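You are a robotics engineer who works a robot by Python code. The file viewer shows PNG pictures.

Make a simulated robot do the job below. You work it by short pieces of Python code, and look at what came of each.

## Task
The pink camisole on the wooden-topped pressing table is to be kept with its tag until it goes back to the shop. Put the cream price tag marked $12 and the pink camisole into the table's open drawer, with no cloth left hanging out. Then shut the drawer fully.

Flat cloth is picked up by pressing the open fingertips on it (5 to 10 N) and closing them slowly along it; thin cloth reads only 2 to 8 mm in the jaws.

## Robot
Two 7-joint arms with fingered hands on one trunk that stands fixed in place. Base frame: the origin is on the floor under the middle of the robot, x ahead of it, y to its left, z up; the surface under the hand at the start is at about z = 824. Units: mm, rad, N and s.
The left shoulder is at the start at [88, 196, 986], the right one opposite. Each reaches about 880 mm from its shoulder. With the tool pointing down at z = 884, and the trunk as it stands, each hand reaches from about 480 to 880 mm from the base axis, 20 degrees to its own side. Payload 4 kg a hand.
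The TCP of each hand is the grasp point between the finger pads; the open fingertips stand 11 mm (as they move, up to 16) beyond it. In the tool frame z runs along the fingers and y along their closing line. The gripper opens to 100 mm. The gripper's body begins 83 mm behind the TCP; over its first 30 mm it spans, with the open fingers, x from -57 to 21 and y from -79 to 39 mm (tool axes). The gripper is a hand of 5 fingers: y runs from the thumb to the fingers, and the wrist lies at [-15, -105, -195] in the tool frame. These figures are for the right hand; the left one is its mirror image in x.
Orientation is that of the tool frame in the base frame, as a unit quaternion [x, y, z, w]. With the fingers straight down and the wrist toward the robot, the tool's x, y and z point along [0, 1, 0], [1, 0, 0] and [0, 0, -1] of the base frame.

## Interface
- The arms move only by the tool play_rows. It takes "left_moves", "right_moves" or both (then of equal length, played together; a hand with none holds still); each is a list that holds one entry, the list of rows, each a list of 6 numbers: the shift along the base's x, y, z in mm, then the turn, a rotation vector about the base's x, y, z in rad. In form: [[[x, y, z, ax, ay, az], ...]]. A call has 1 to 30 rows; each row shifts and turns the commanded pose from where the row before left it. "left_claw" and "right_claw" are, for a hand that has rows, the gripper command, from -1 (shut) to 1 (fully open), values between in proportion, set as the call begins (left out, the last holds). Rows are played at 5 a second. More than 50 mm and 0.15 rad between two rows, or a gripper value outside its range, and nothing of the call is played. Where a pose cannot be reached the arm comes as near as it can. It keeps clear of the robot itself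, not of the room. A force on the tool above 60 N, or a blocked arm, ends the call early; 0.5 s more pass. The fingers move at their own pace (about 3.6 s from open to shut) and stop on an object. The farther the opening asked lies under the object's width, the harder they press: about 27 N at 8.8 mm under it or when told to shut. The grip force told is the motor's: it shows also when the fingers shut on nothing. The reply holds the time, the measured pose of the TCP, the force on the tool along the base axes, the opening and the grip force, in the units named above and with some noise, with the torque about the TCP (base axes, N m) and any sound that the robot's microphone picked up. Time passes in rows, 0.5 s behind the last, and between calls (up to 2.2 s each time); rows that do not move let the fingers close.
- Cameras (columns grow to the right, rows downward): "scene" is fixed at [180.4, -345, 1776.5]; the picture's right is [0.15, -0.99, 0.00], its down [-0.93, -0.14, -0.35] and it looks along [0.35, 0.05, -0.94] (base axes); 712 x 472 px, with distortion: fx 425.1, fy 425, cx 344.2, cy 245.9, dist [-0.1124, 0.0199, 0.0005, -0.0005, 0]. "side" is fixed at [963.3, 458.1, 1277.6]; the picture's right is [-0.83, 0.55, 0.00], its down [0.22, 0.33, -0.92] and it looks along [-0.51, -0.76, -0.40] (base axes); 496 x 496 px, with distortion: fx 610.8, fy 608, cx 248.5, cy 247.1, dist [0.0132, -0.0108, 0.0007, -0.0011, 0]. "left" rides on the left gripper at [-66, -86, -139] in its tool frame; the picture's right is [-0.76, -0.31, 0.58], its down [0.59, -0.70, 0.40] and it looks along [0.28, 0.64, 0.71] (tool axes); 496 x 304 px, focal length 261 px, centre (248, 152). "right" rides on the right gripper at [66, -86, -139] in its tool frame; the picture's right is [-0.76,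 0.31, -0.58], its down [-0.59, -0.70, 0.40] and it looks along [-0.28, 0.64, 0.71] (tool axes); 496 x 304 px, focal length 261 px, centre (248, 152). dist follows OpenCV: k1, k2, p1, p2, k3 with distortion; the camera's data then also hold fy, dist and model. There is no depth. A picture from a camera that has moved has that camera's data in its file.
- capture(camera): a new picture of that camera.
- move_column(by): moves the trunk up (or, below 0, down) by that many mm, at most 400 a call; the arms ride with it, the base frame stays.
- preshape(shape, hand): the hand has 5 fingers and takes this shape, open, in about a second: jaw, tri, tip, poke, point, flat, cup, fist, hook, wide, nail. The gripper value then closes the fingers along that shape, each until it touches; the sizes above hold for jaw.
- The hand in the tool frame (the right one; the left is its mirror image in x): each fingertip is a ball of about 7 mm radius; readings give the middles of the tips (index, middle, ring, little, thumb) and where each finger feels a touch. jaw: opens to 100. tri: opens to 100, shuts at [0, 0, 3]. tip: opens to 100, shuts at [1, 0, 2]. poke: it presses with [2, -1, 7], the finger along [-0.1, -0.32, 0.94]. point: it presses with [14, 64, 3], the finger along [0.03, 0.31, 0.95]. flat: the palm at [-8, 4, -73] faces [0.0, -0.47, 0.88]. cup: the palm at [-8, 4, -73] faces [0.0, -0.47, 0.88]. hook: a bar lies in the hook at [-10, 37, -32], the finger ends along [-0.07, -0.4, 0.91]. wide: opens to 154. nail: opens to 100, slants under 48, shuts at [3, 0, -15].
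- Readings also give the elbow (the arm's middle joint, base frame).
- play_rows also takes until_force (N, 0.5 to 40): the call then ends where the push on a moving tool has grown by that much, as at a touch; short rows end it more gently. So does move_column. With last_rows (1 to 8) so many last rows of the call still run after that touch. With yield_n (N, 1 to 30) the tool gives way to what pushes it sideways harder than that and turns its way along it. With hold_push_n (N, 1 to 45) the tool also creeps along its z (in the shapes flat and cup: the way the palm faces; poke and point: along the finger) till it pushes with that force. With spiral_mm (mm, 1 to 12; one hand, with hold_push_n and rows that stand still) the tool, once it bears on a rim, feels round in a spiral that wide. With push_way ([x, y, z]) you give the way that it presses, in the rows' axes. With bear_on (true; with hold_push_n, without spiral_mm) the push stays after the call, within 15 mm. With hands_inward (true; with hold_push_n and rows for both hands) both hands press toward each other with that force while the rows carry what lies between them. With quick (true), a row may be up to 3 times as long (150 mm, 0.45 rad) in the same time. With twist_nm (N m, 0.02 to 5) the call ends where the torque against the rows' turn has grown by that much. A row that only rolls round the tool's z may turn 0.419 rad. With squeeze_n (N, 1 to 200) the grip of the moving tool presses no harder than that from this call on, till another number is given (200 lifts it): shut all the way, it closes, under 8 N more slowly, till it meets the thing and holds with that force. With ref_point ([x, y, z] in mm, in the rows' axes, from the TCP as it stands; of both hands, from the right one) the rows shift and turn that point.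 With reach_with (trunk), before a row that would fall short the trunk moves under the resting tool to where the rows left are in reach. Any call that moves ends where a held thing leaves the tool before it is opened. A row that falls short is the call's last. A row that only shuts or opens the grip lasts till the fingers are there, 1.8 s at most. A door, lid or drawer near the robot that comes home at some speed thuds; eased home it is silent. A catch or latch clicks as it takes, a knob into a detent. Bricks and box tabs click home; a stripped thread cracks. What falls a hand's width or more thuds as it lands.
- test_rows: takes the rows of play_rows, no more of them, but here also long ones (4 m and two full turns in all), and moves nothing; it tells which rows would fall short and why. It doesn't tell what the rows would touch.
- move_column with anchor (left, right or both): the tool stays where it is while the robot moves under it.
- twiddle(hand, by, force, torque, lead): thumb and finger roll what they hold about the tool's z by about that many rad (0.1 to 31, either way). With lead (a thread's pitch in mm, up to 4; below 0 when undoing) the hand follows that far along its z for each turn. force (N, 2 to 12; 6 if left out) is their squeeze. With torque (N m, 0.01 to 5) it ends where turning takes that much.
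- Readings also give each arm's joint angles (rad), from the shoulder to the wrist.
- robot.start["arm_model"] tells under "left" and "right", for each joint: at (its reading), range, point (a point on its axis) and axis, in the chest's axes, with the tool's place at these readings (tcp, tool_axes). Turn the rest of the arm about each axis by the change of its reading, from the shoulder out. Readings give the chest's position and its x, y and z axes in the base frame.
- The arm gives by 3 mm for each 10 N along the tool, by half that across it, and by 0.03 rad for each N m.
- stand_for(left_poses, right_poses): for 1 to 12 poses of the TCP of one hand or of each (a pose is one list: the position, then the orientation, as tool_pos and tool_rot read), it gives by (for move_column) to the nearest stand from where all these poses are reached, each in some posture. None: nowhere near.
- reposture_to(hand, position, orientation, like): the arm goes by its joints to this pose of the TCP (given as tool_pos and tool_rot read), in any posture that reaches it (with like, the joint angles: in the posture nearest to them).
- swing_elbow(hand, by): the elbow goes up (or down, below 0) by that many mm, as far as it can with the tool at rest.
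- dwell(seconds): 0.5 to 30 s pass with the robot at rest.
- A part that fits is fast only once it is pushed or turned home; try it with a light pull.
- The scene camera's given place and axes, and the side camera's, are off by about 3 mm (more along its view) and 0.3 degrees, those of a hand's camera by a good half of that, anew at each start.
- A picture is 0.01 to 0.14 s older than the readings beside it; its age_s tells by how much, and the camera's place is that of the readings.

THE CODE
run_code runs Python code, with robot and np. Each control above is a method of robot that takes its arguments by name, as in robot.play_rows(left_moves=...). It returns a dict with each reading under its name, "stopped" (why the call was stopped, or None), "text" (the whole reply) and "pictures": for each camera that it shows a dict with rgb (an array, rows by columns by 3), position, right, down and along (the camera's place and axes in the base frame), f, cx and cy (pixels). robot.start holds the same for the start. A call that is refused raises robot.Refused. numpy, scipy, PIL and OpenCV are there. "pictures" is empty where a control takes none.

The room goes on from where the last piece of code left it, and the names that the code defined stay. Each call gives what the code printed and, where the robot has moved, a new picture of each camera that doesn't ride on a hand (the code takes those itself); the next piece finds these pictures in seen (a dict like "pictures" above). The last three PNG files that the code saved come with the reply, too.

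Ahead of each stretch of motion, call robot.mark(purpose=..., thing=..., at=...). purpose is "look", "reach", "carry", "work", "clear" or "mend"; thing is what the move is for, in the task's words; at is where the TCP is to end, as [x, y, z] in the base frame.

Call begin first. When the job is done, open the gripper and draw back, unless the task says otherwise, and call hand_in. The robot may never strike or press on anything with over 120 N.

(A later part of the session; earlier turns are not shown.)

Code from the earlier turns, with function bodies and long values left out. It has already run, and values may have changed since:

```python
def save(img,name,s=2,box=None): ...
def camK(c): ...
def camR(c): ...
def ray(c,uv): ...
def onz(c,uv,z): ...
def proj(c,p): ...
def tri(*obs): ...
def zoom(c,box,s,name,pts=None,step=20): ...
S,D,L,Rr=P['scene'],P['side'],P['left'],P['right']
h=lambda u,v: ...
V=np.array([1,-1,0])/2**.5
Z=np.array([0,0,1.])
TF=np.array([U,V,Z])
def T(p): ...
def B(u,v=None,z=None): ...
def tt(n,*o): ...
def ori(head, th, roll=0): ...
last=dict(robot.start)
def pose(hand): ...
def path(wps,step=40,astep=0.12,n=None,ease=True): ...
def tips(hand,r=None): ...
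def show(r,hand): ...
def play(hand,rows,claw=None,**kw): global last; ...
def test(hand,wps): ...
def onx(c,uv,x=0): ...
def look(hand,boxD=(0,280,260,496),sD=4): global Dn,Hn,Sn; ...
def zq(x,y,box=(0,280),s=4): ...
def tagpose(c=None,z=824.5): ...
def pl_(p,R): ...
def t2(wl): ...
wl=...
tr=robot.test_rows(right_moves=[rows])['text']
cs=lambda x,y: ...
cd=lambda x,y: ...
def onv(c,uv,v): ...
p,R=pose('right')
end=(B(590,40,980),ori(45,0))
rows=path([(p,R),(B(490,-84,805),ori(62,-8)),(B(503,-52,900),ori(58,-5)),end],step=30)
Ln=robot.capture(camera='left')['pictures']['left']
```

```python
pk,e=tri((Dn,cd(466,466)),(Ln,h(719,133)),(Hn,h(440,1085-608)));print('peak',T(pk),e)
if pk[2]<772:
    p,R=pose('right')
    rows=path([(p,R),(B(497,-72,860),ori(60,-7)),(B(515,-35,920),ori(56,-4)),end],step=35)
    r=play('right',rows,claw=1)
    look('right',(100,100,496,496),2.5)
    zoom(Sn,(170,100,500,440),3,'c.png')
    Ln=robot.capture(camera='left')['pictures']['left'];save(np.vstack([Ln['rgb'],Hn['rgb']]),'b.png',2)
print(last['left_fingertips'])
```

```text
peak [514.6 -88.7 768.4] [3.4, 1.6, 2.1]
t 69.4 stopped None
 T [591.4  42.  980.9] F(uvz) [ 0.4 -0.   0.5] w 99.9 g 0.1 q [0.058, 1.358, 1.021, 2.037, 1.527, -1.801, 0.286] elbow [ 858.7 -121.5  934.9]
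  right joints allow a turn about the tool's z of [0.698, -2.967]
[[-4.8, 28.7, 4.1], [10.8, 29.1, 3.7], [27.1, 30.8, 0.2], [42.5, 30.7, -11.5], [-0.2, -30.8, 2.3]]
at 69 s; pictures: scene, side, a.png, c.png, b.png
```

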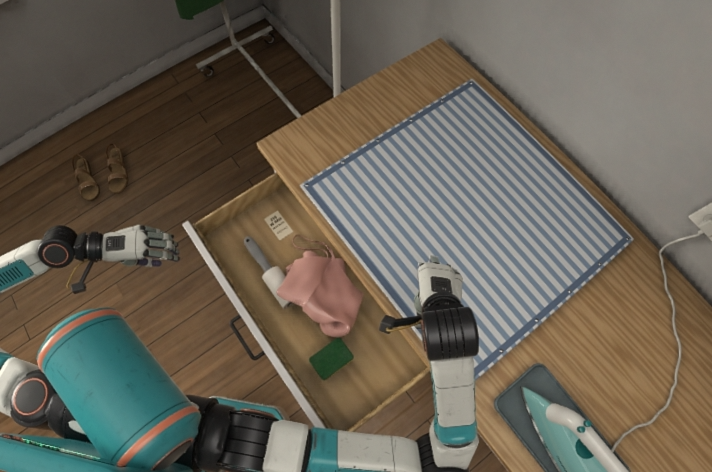

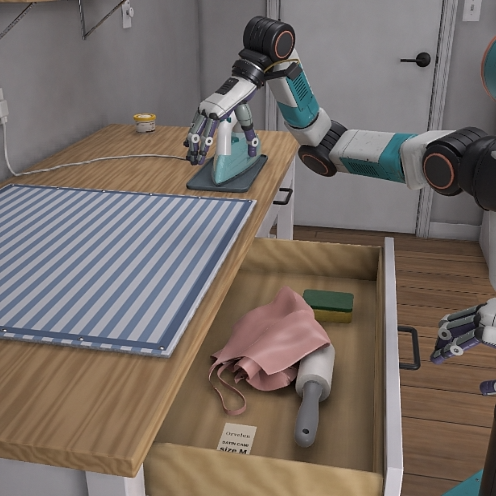

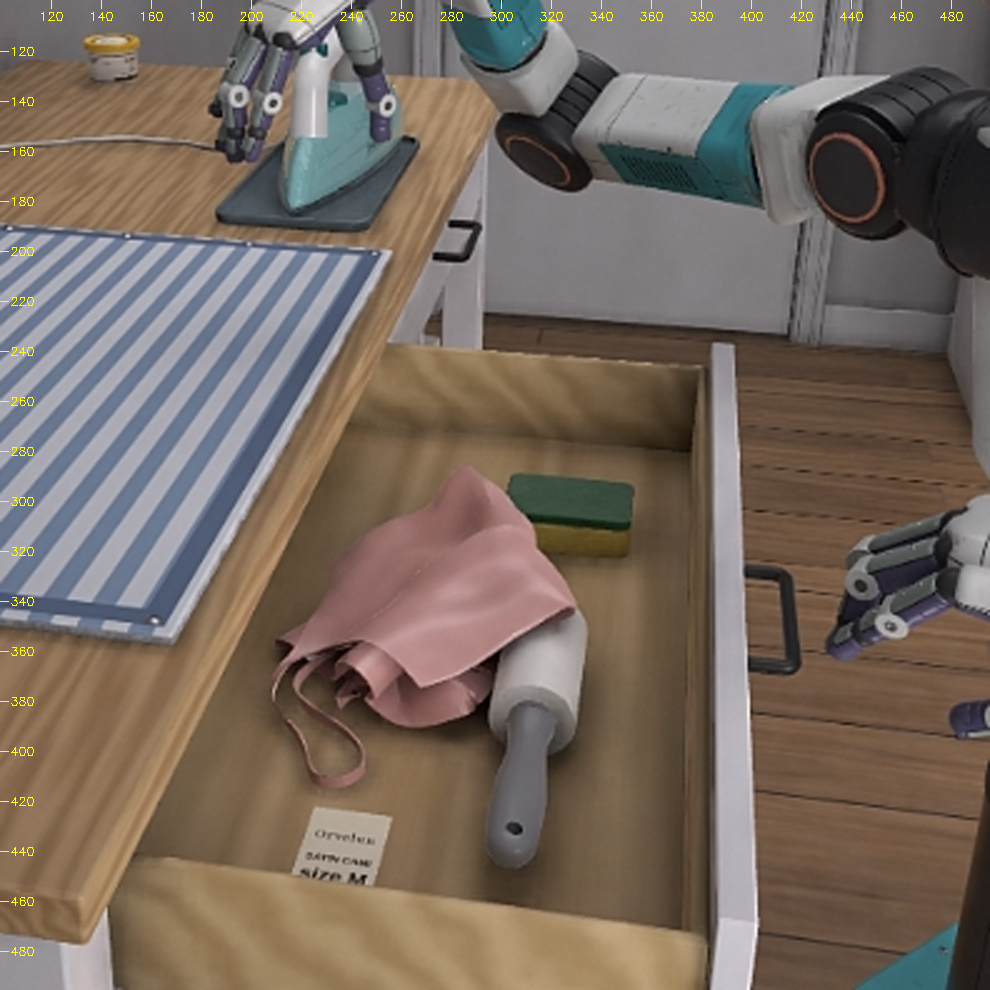

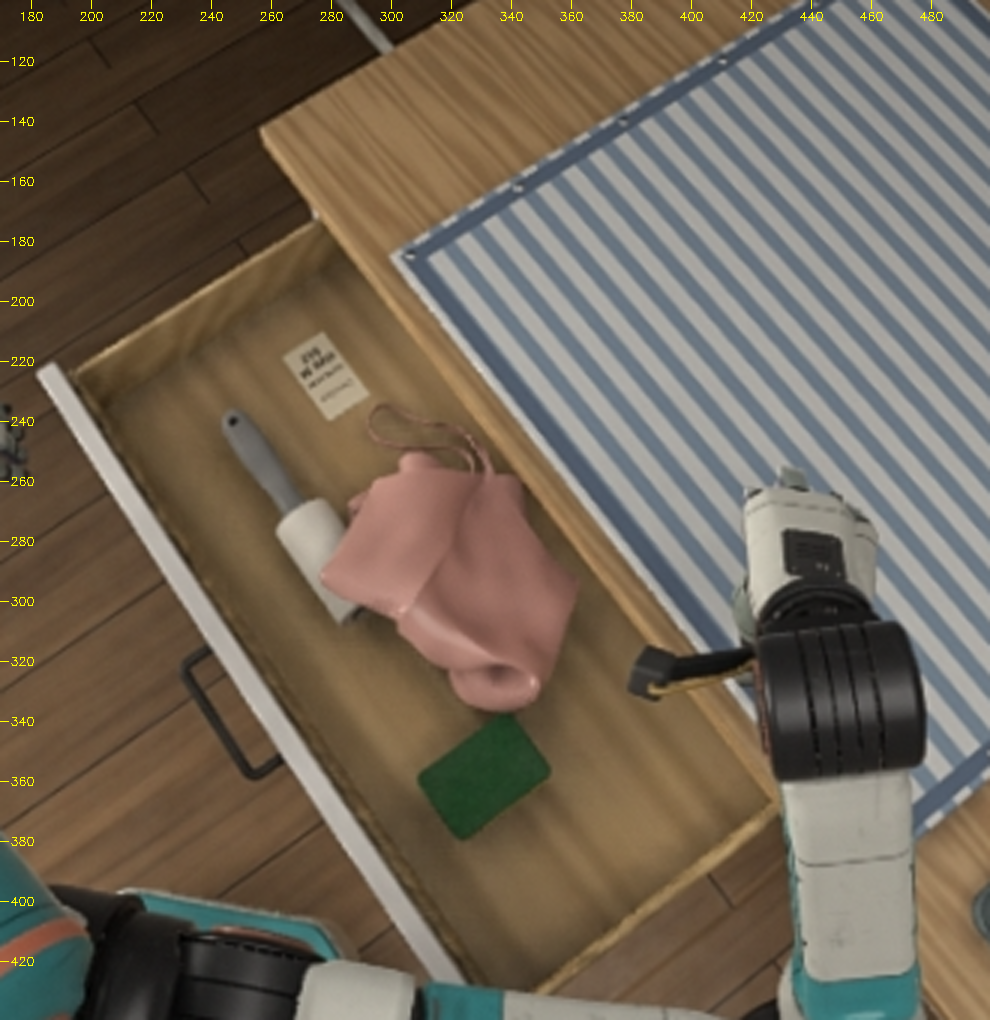

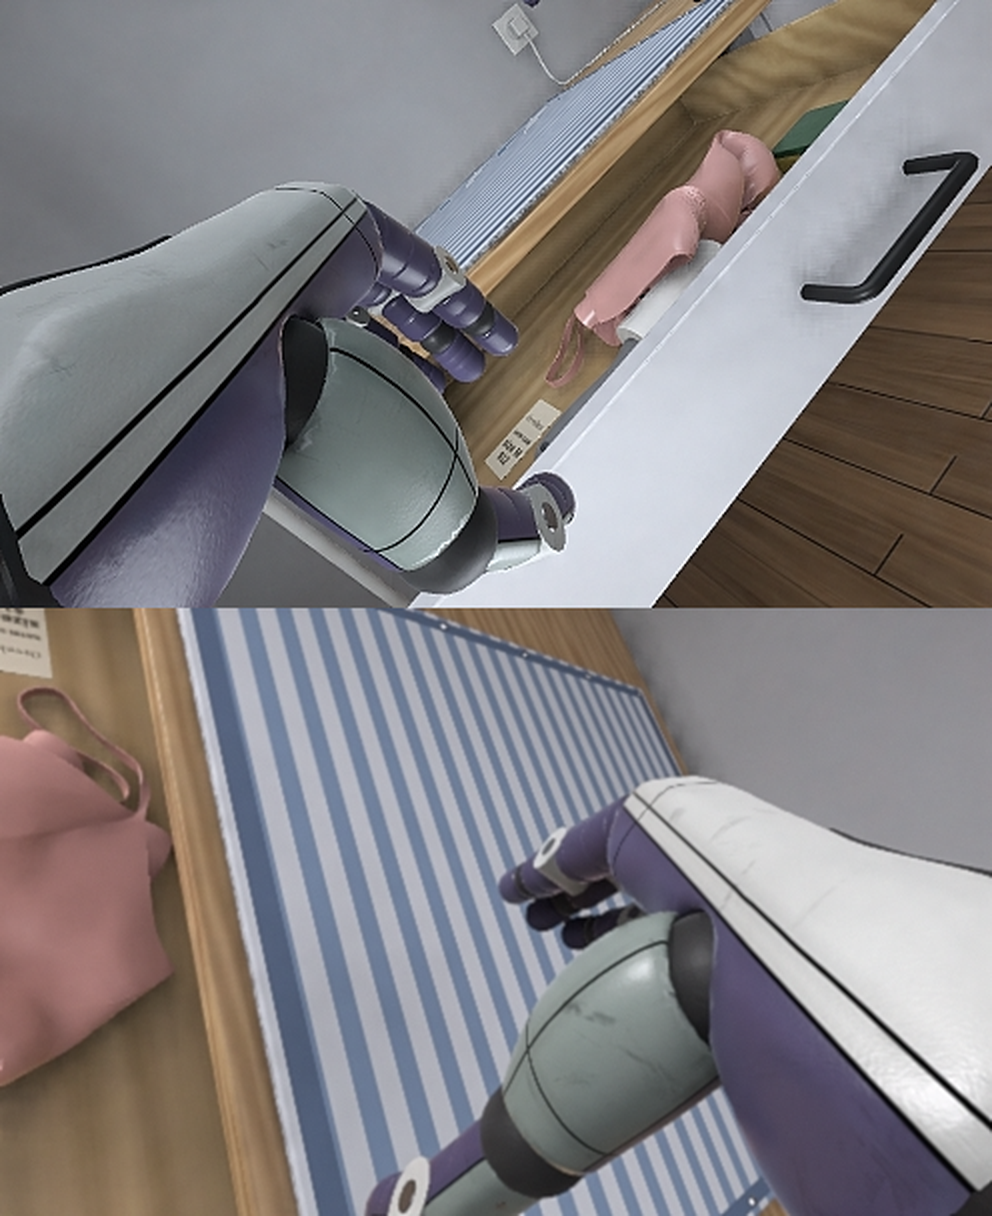

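```python
tt('peak',(Dn,cd(466,466)),(Ln,h(719,133)),(Sn,cs(533,678)))
tt('peak',(Dn,cd(466,466)),(Sn,cs(533,678)))
def onu(c,uv,u):
    o,d=ray(c,uv);o=T(o);d=TF@d;return o+d*(u-o[0])/d[0]
print('rim',onu(D,(300,240),712),onu(Ln,h(790,22),712))
# leg face and the other (shut) drawer's handle, for the home position
print('leg',[onu(D,(124.5,485),u) for u in (15,25,35)],[onu(D,(143.5,485),u) for u in (60,70)])
print('other handle',T(onz(D,(286,204),743)),T(onz(D,(291,190),743)))
f=np.array(last['left_fingertips'])
for hd,th in [(-35,35),(-10,40),(0,42)]:
    print(hd,th,ori(hd,th).apply(np.r_[f,[[15,-105,-195],[-66,-86,-139],[43,30,-55],[10,42,-35],[10,25,-75]]])@TF.T)
p,R=pose('left')
wl=[(p,R),(B(235,-335,790),ori(-35,35)),(B(250,-322,738),ori(-35,35)),(B(250,-200,738),ori(-30,35)),(B(250,-40,738),ori(-8,42)),(B(250,15,738),ori(-8,42))]
test('left',wl)
```

```text
peak [523.8 -85.1 764.7] [1.5, 4.2, 3.7]
peak [526.4 -86.3 764.8] [1.4, 1.4]
rim [712.  -87.3 779.3] [712.  -40.2 774.7]
leg [array([ 15. ,  20.4, 768.5]), array([ 25. ,  25.4, 757.7]), array([ 35. ,  30.3, 746.9])] [array([ 60. ,  18.3, 724.6]), array([ 70. ,  22.8, 713.9])]
other handle [1028.7  -13.5  743. ] [1145.8  -10.7  743. ]
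-35 35 [[  18.8   18.4   13.1]
 [   6.    27.5   13.7]
 [  -7.7   36.3   17.5]
 [ -24.2   39.6   27. ]
 [ -13.6  -19.7  -19.6]
 [-125.8 -153.5   99.5]
 [ -32.1 -160.9   64.5]
 [ -39.2   19.    62.3]
 [   0.    17.5   52.8]
 [ -21.1  -12.7   75.8]]
-10 40 [[   9.    23.4   15.3]
 [  -6.4   26.2   15.9]
 [ -22.6   28.1   19.6]
 [ -39.1   23.3   28.5]
 [  -3.6  -21.8  -21.6]
 [ -50.5 -200.    81.9]
 [  38.  -164.3   51.2]
 [ -44.5   -4.7   61.4]
 [  -8.2   11.3   53.8]
 [ -14.9  -26.9   73.5]]
0 42 [[   4.8   24.1   16.2]
 [ -10.8   24.1   16.7]
 [ -27.1   23.    20.5]
 [ -42.5   15.1   29.1]
 [   0.2  -21.3  -22.3]
 [ -15.  -208.5   74.7]
 [  66.  -156.9   45.8]
 [ -43.   -14.5   60.9]
 [ -10.     7.8   54.1]
 [ -10.   -31.6   72.5]]
every row is in reach
left fingertips at the last pose, as now bent (base frame): [[634.0, -226.0, 755.0], [647.0, -216.0, 754.0], [659.0, -204.0, 758.0], [667.0, -189.0, 767.0], [611.0, -186.0, 715.0]]
at 69 s; pictures: scene, side
```

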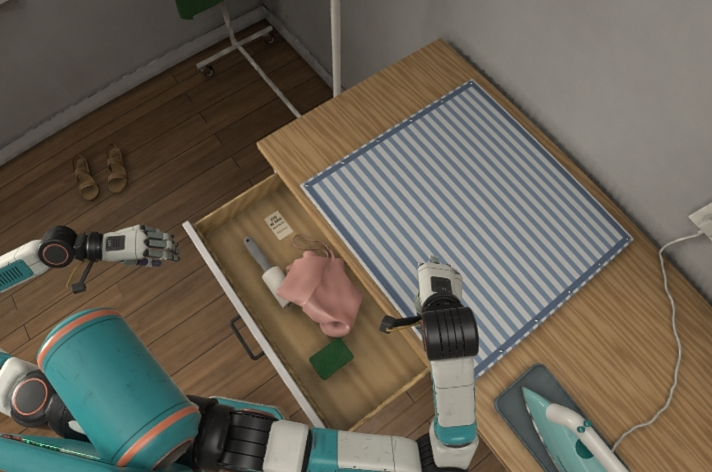

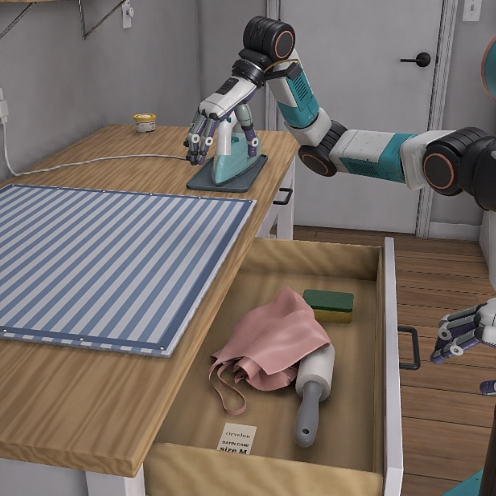

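```python
p,R=pose('left')
st=(B(262,-330,716),ori(-32,36))
rows=path([(p,R),(B(225,-342,785),ori(-33,34)),st],step=30)
tr=robot.test_rows(left_moves=[rows+[np.r_[B(262,5,716)-st[0],(ori(-4,45)*st[1].inv()).as_rotvec()].tolist()]])['text'];print(tr)
if tr.startswith('every'):
    robot.mark(purpose='reach',thing='drawer',at=st[0].tolist())
    r=play('left',rows)
    print(tips('left'))
    look('left',(100,100,496,496),2.5)
```

```text
every row is in reach
left fingertips at the last pose, as now bent (base frame): [[620.0, -226.0, 734.0], [632.0, -215.0, 733.0], [643.0, -202.0, 737.0], [649.0, -187.0, 746.0], [595.0, -189.0, 692.0]]
t 71.4 stopped None
 T [ 261.8 -330.5  714.6] F(uvz) [ 0.1  0.  -0.4] w 44.1 g 0.0 q [1.232, 1.213, -1.607, 2.356, 2.199, -0.133, -1.22] elbow [  40.1 -777.5  904.1]
  left joints allow a turn about the tool's z of [3.491, -0.524]
[[ 279.4 -311.3  728.2]
 [ 266.2 -303.   728.7]
 [ 252.  -294.9  732.5]
 [ 235.2 -292.6  741.8]
 [ 249.5 -350.6  694.6]]
at 71 s; pictures: scene, side, a.png, b.png
```

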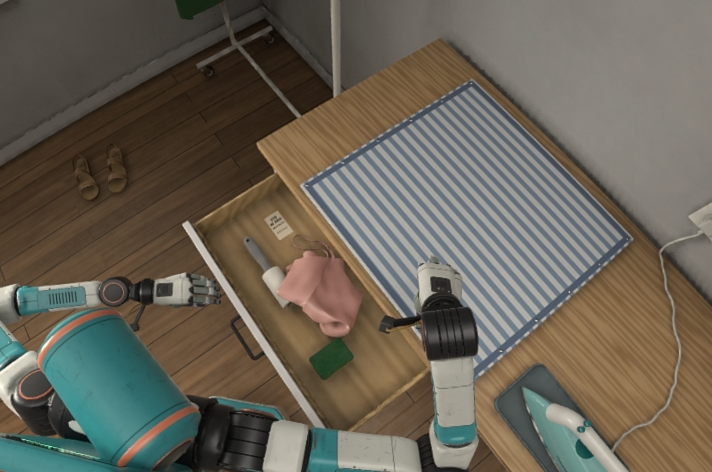

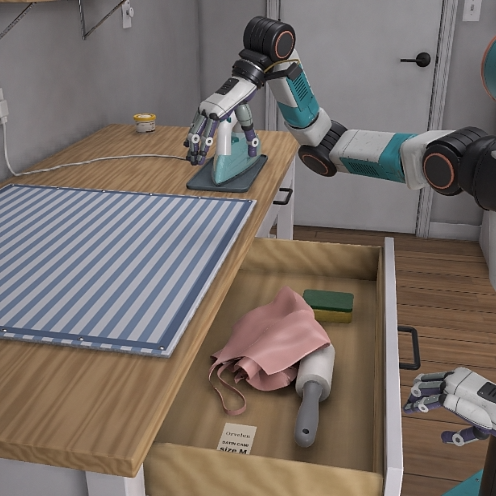

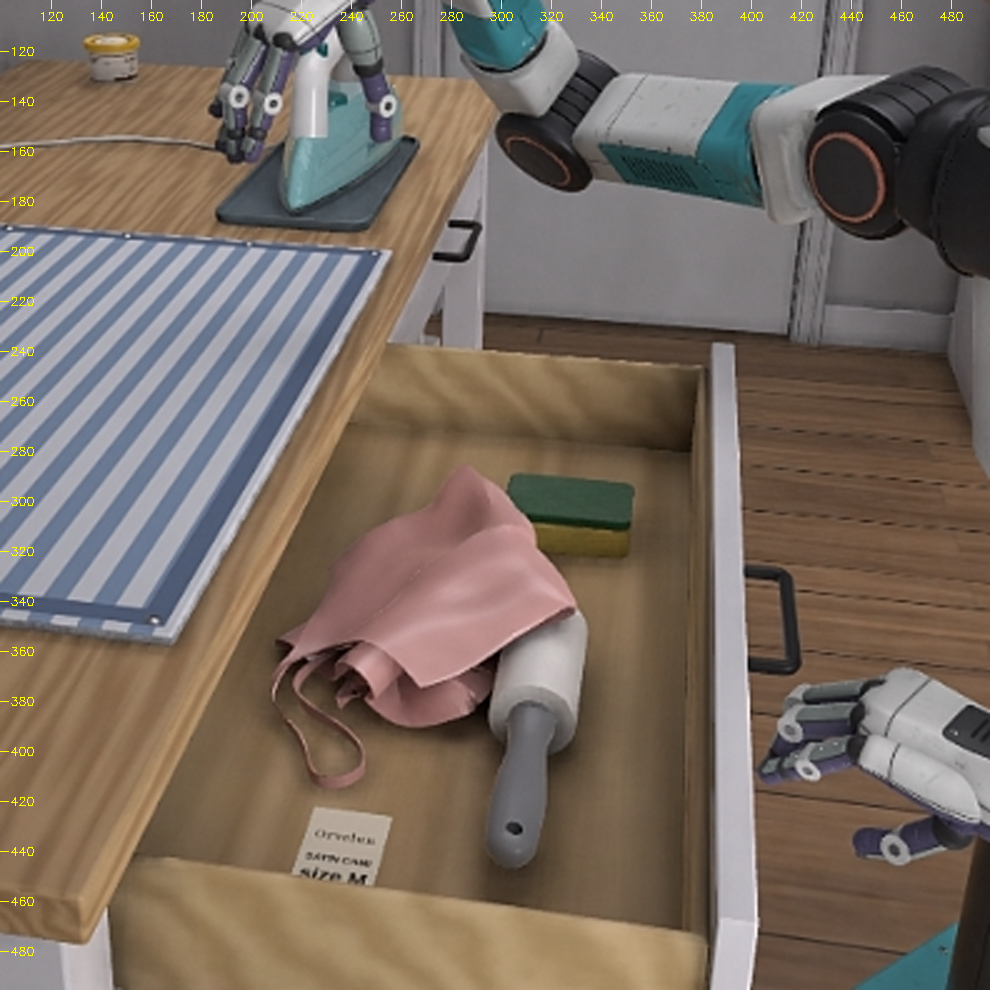

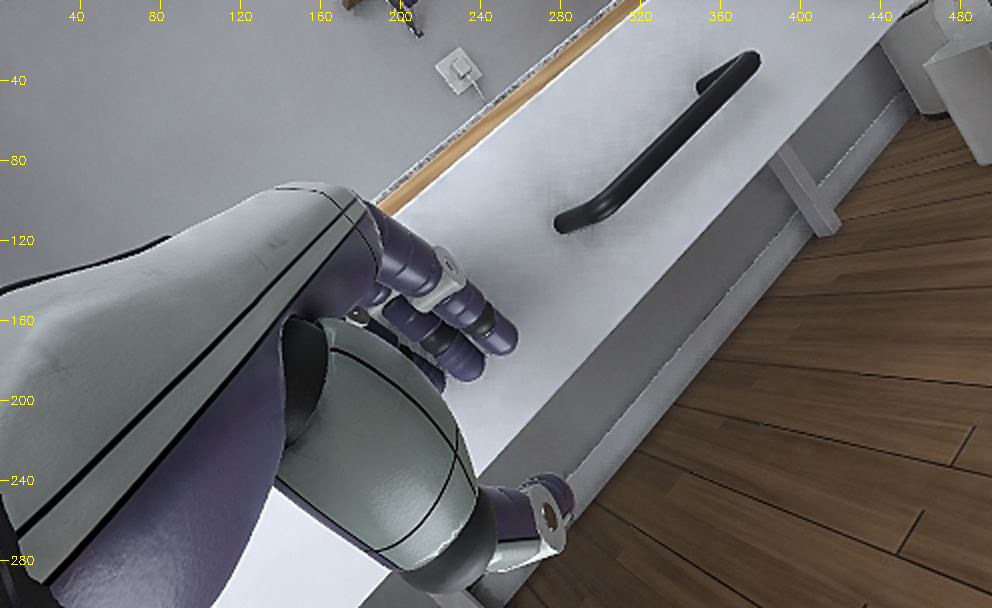

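```python
p,R=pose('left')
pe,Re=B(262,-115,716),ori(-5,44)
n=24
s=(1-np.cos(np.linspace(0,np.pi,n+1)))/2
rows=(np.diff(s)[:,None]*np.r_[pe-p,(Re*R.inv()).as_rotvec()]).tolist()
tr=robot.test_rows(left_moves=[rows])['text'];print(tr)
if tr.startswith('every'):
    robot.mark(purpose='work',thing='drawer',at=B(262,-10,716).tolist())
    r=play('left',rows)
    print(tips('left'));print(r['left_fingertips'])
    look('left',(100,100,496,496),2.5)
    zoom(Sn,(170,100,500,440),3,'c.png')
```

```text
every row is in reach
left fingertips at the last pose, as now bent (base frame): [[535.0, -142.0, 735.0], [547.0, -131.0, 735.0], [558.0, -119.0, 738.0], [565.0, -103.0, 748.0], [511.0, -104.0, 694.0]]
t 76.7 stopped None
 T [ 262.1 -115.4  717.4] F(uvz) [ 1.6 -2.9 -0.3] w 46.0 g 0.0 q [1.578, 0.534, -1.969, 2.047, 2.569, 0.759, -1.229] elbow [  28.  -540.1  906.4]
  left_touch [None, None, [31.5, 32.7, 7.8], None, None]
  left joints allow a turn about the tool's z of [5.411, -2.269]
[[ 268.7  -92.4  734.4]
 [ 253.2  -91.1  735. ]
 [ 235.8  -90.1  739.1]
 [ 221.2  -97.6  748. ]
 [ 260.6 -135.9  694.4]]
[[-4.8, 28.7, 4.1], [10.8, 29.1, 3.7], [28.2, 31.7, 0.5], [42.2, 31.6, -11.9], [-0.2, -30.8, 2.3]]
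at 77 s; pictures: scene, side, a.png, b.png, c.png
```

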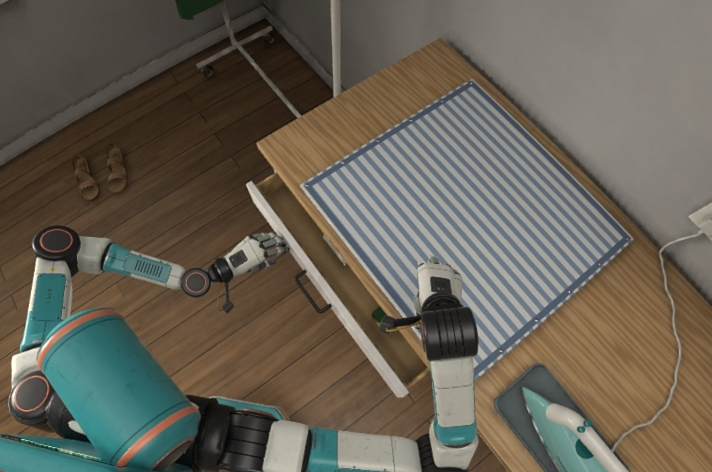

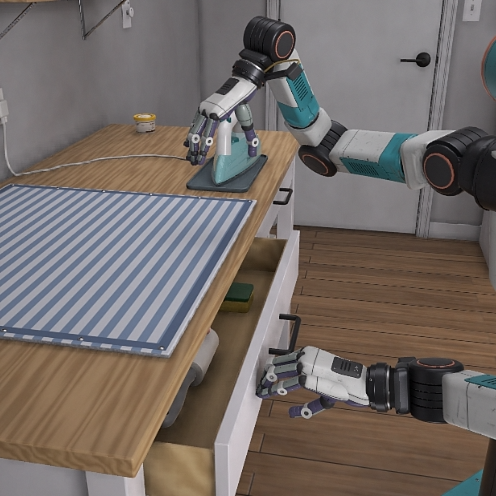

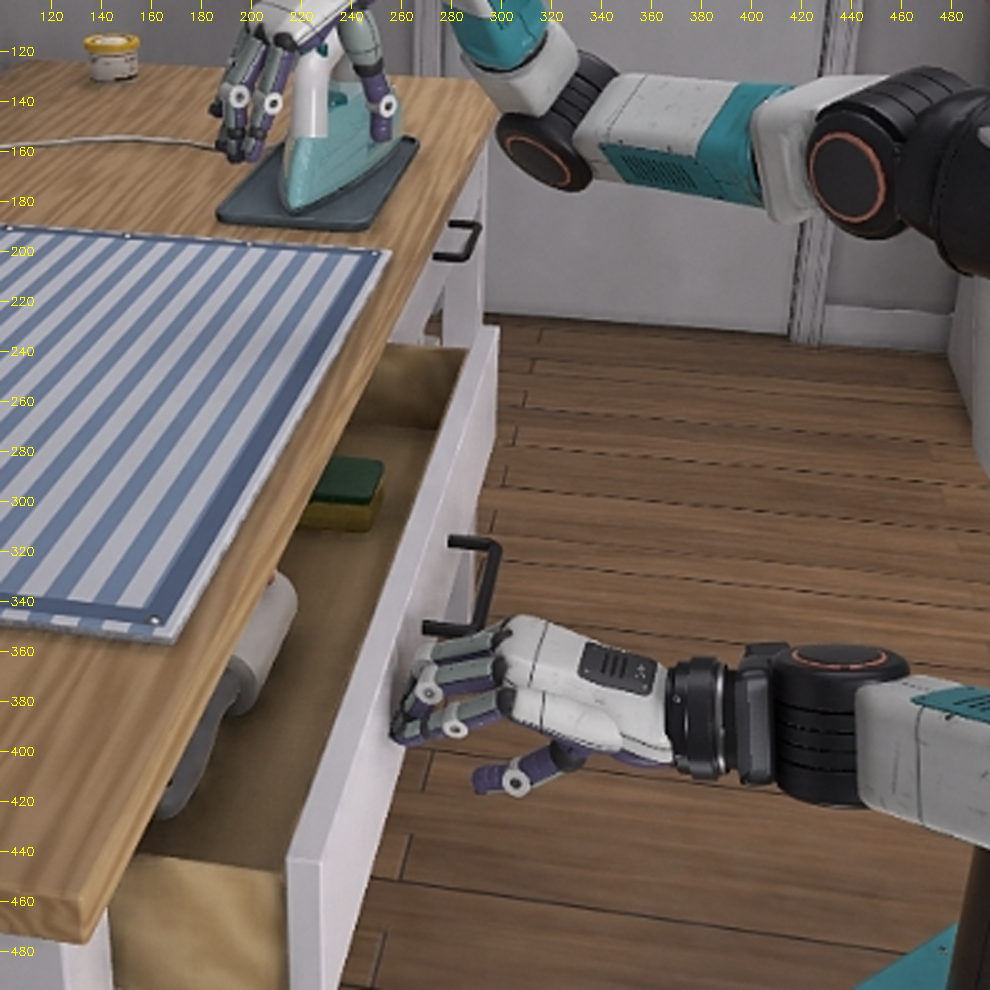

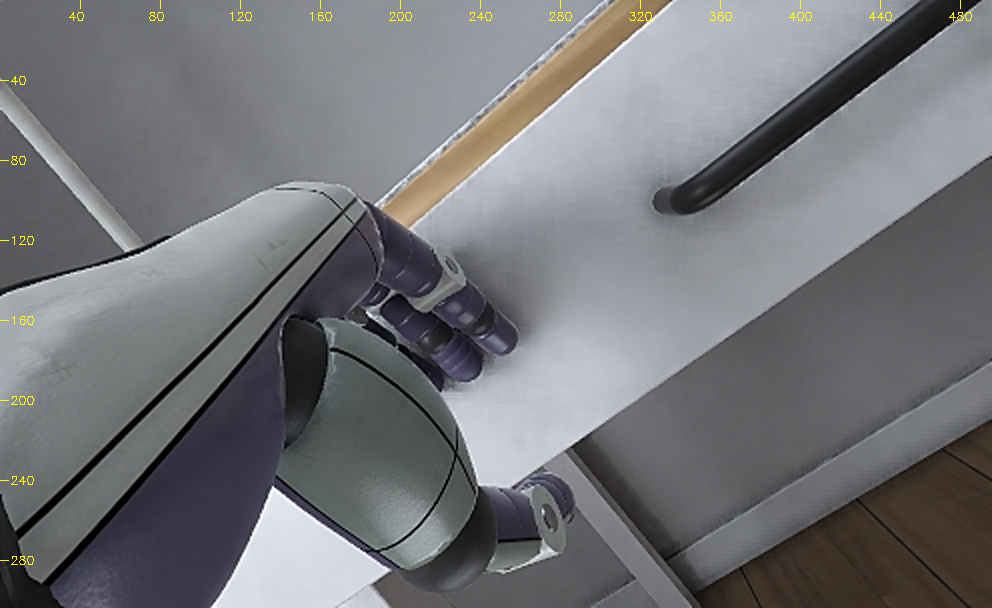

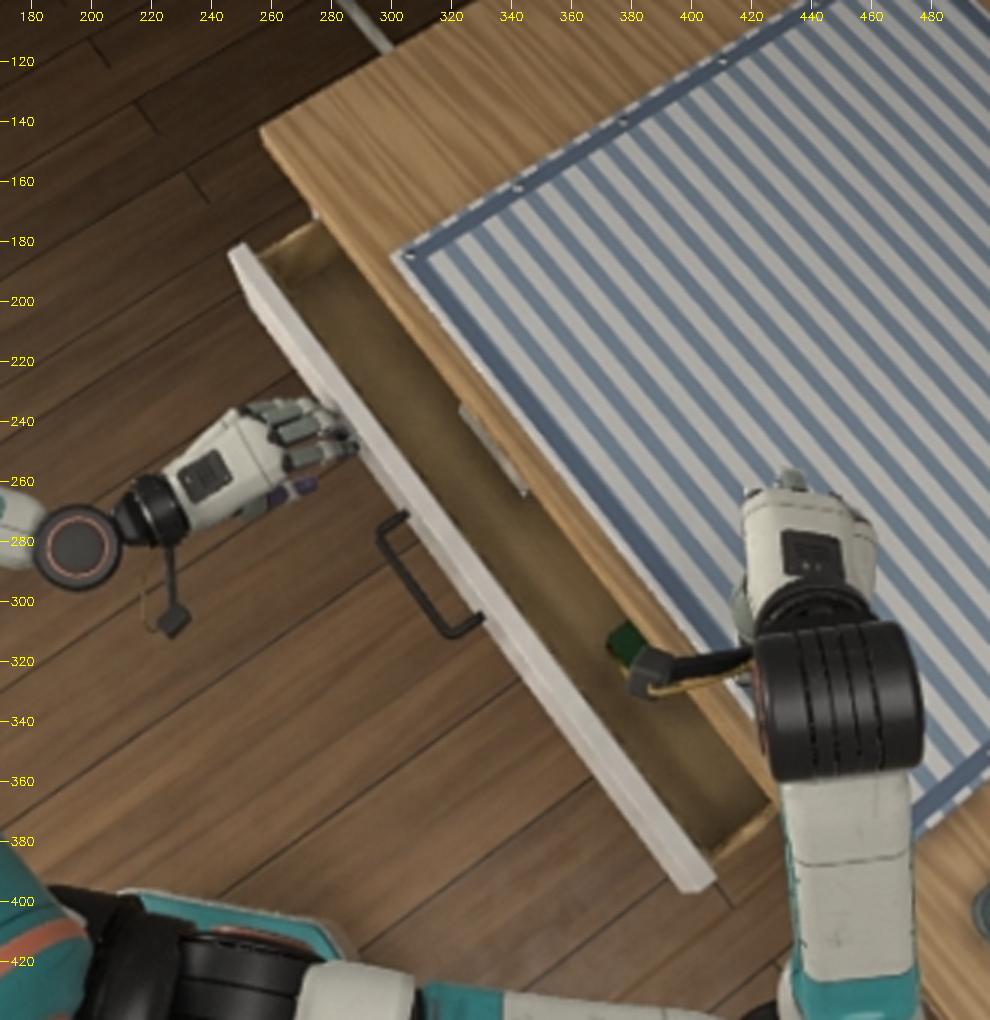

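```python
rows=[list(V*k)+[0,0,0] for k in [2,4]+[5]*17+[3]*2+[2.5]*9]
r=play('left',rows,until_force=10)
print(r['text']);print(tips('left'))
look('left',(100,100,496,496),2.5)
zoom(Sn,(170,100,500,440),3,'c.png')
```

```text
t 83.1 stopped stopped in row 29 (left hand): the force on the tool changed by as much as was asked; the commanded pose now lies on the row's line, as far along as the tool got
 T [262.1  -9.3 716.8] F(uvz) [ 0.4 -9.   0.4] w 44.6 g 0.0 q [1.58, 0.286, -1.897, 1.676, 2.627, 0.623, -1.173] elbow [  70.1 -461.5  904.5]
  left_touch [[-1.7, 33.0, 9.3], [15.1, 30.8, 11.0], [32.1, 32.9, 7.3], None, None]
  left joints allow a turn about the tool's z of [5.236, -2.094]
  heard thud
  stopped in row 29 (left hand) the force on the tool changed by as much as was asked; the commanded pose now lies on the row's line, as far along as the tool got
time_s: 83.1
left_tool_pos: [598.6, -194.2, 716.8]
left_tool_rot: [0.869, 0.319, 0.132, 0.353]
left_ft_force: [-6.6, 6.1, 0.4]
left_ft_torque: [-0.12, -0.07, 0.09]
left_width: 44.6
left_grasp_force: 0.0
left_shape: jaw
left_fingertips: [[-5.9, 29.2, 3.8], [10.8, 29.1, 3.7], [27.7, 29.4, 0.4], [42.2, 31.6, -11.9], [-0.2, -30.8, 2.3]]
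left_touch: [[-1.7, 33.0, 9.3], [15.1, 30.8, 11.0], [32.1, 32.9, 7.3], -, -]
left_joint angles: [1.58, 0.286, -1.897, 1.676, 2.627, 0.623, -1.173]
left_elbow: [414.6, 261.3, 904.5]
right_tool_pos: [401.7, -463.0, 980.9]
right_tool_rot: [0.706, 0.708, -0.001, 0.002]
right_ft_force: [0.4, -0.2, -1.0]
right_ft_torque: [-0.02, -0.01, 0.02]
right_width: 99.9
right_grasp_force: 0.1
right_shape: jaw
right_fingertips: [[6.7, 55.2, -0.5], [-11.4, 57.3, 3.7], [-27.9, 56.8, 1.1], [-42.8, 52.7, -20.1], [-0.3, -58.9, 3.3]]
right_joint angles: [0.056, 1.358, 1.019, 2.039, 1.525, -1.801, 0.286]
right_elbow: [97.4, -536.8, 934.9]
left joints allow a turn about the tool's z of: [5.236, -2.094]
trunk travel left (down, up): [-187.0, 560.0]
chest position: [69.4, 1.1, 988.7]
chest axes: [[0.9734, -0.0001, -0.2292], [0.0001, 1.0, -0.0002], [0.2292, 0.0002, 0.9734]]
heard: thud
stopped in row 29 (left hand): the force on the tool changed by as much as was asked; the commanded pose now lies on the row's line, as far along as the tool got
[[269.9  13.7 734.5]
 [253.2  14.9 734.5]
 [236.2  14.1 737.2]
 [221.3   8.3 747.6]
 [260.5 -29.7 693.6]]
at 83 s; pictures: scene, side, a.png, b.png, c.png
```

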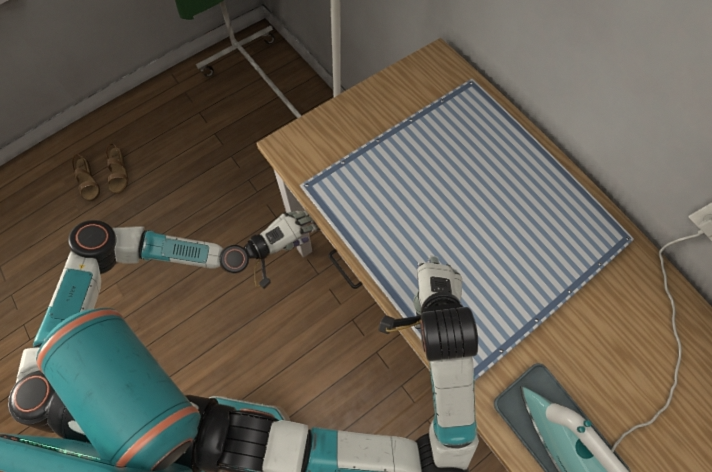

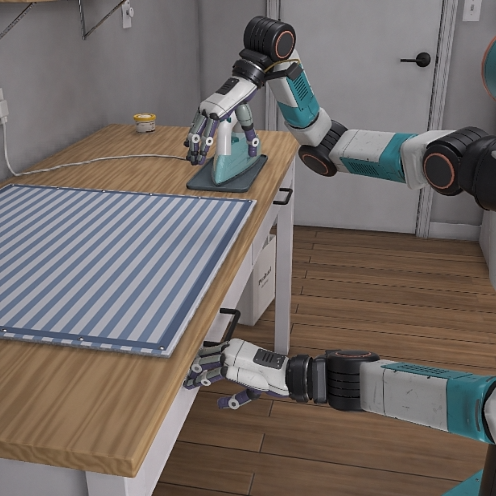

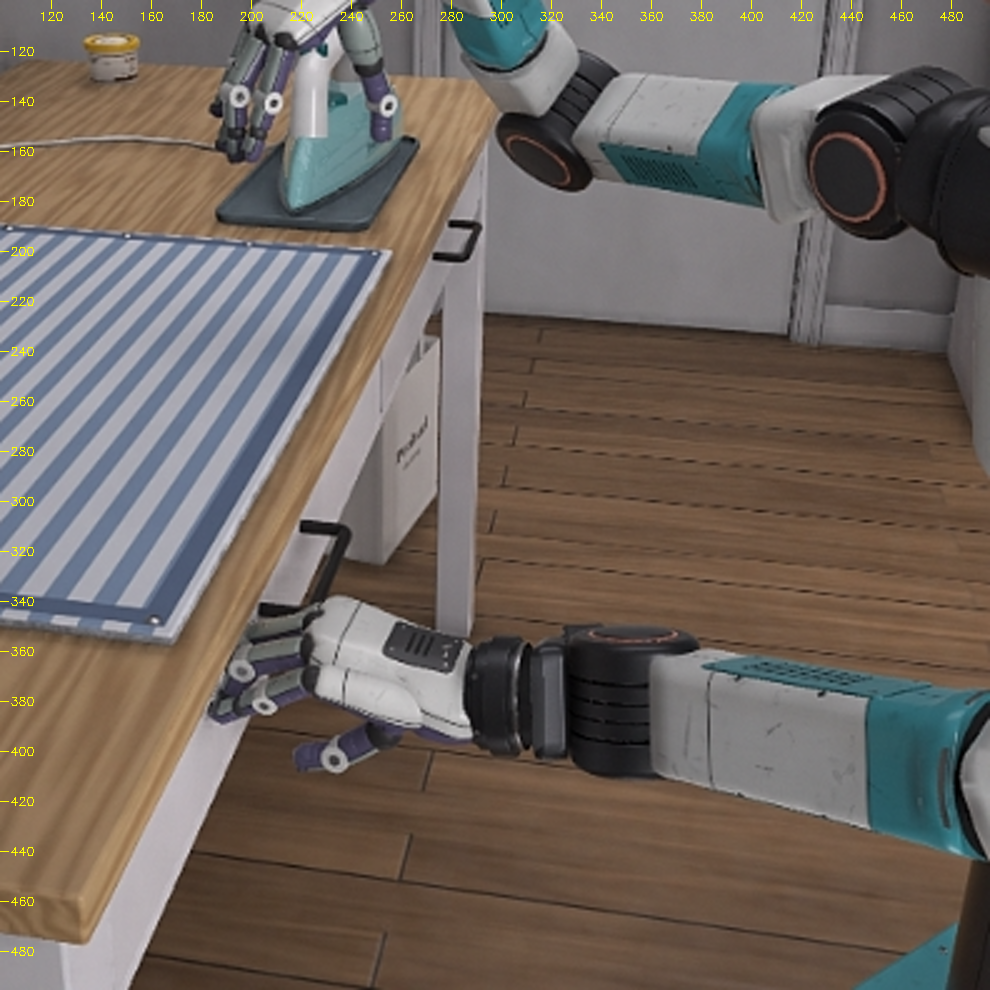

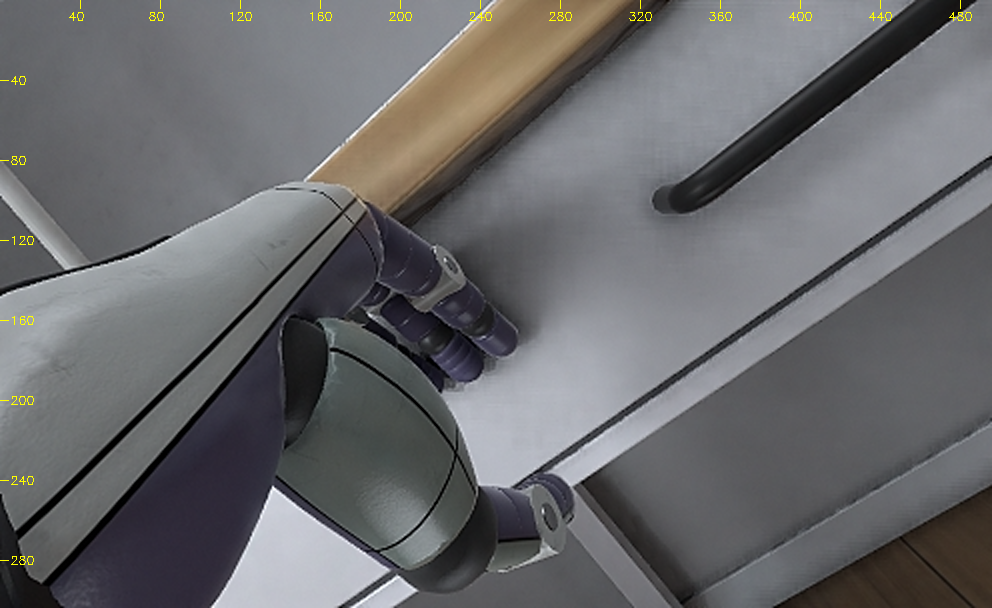

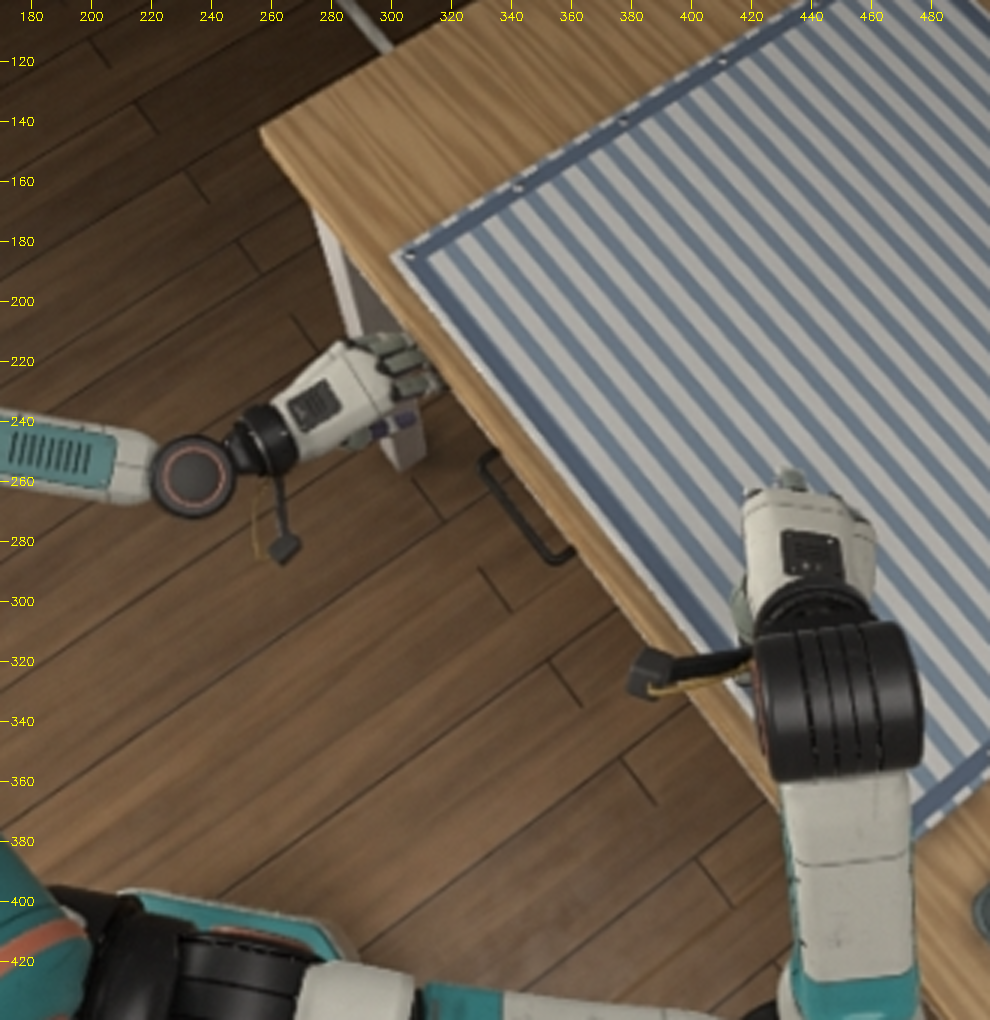

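```python
p,R=pose('left')
pe,Re=B(215,-190,800),ori(-15,38)
robot.mark(purpose='clear',thing='drawer',at=pe.tolist())
rows=path([(p,R),(p-V*60+Z*5,R),(pe,Re)],step=35)
r=play('left',rows,claw=1)
look('left',(100,100,496,496),2.5)
zoom(Sn,(300,220,400,320),8,'c.png',step=10)
zoom(Dn,(100,170,320,496),3,'a.png')
```

```text
t 85.3 stopped None
 T [ 214.4 -188.8  800.2] F(uvz) [-0.4  0.1  0.9] w 99.3 g 0.1 q [1.986, 0.826, -2.114, 2.232, 2.677, 0.361, -1.143] elbow [   2.5 -630.9 1018.8]
  left joints allow a turn about the tool's z of [5.061, -0.524]
at 85 s; pictures: scene, side, b.png, c.png, a.png
```

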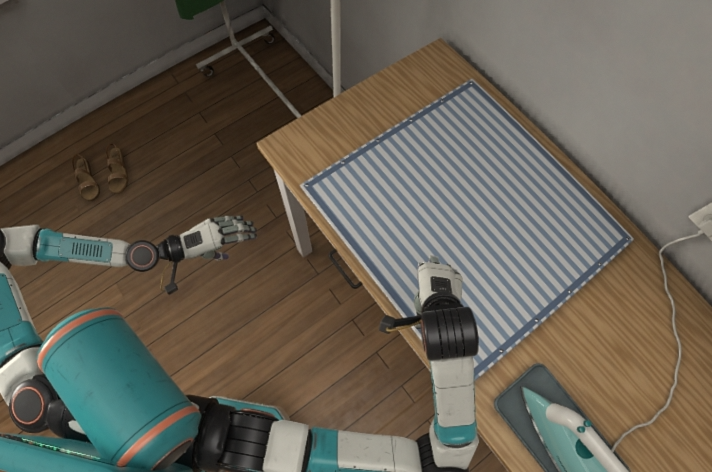

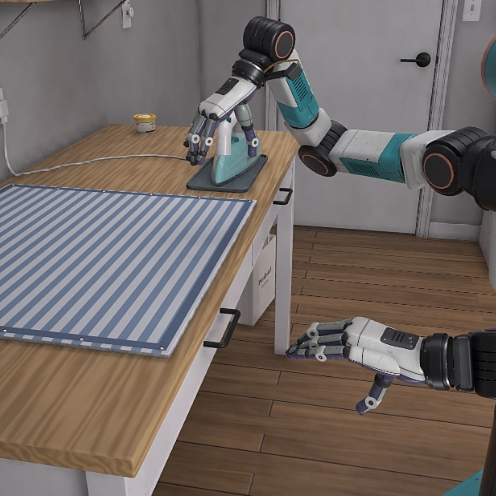

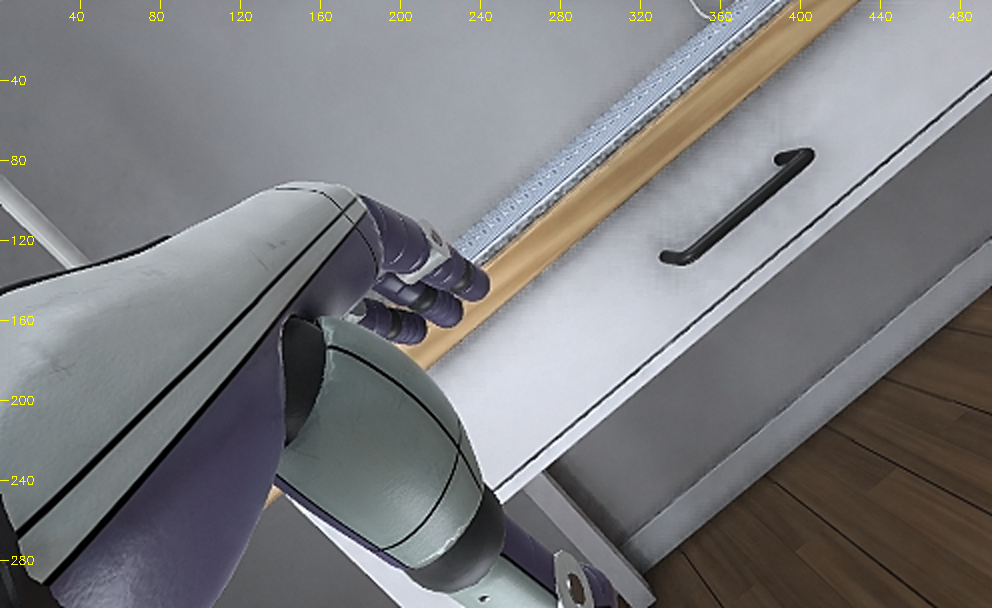

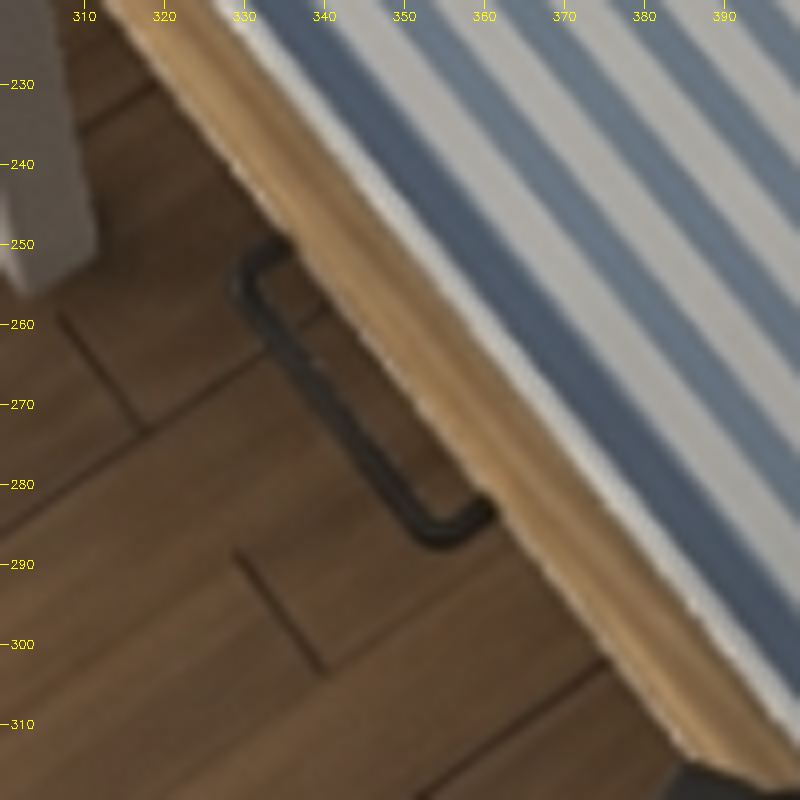

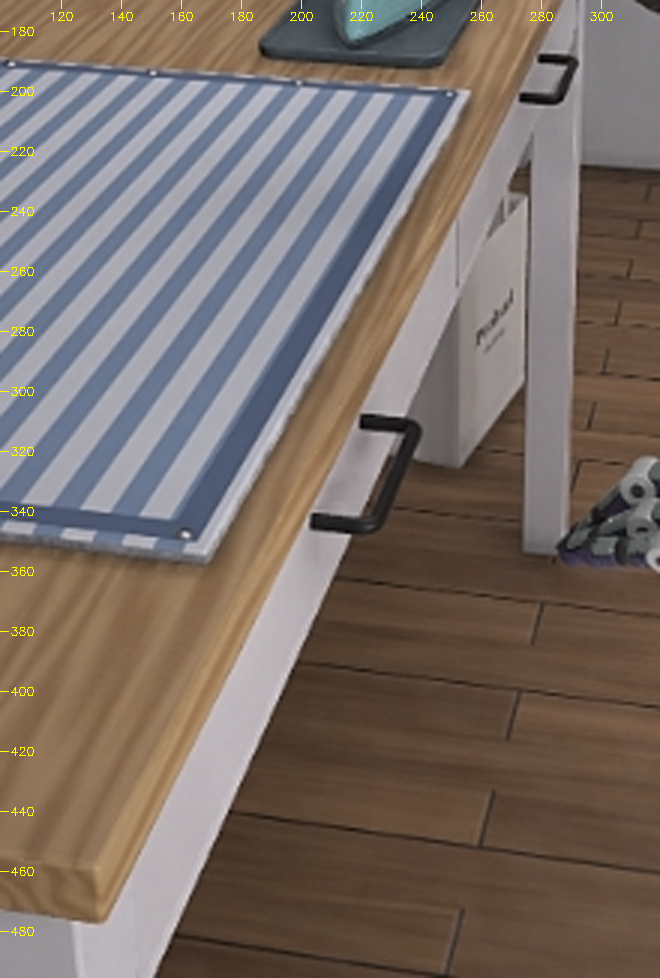

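Request:
hand_in()

```text
Handed in.
```

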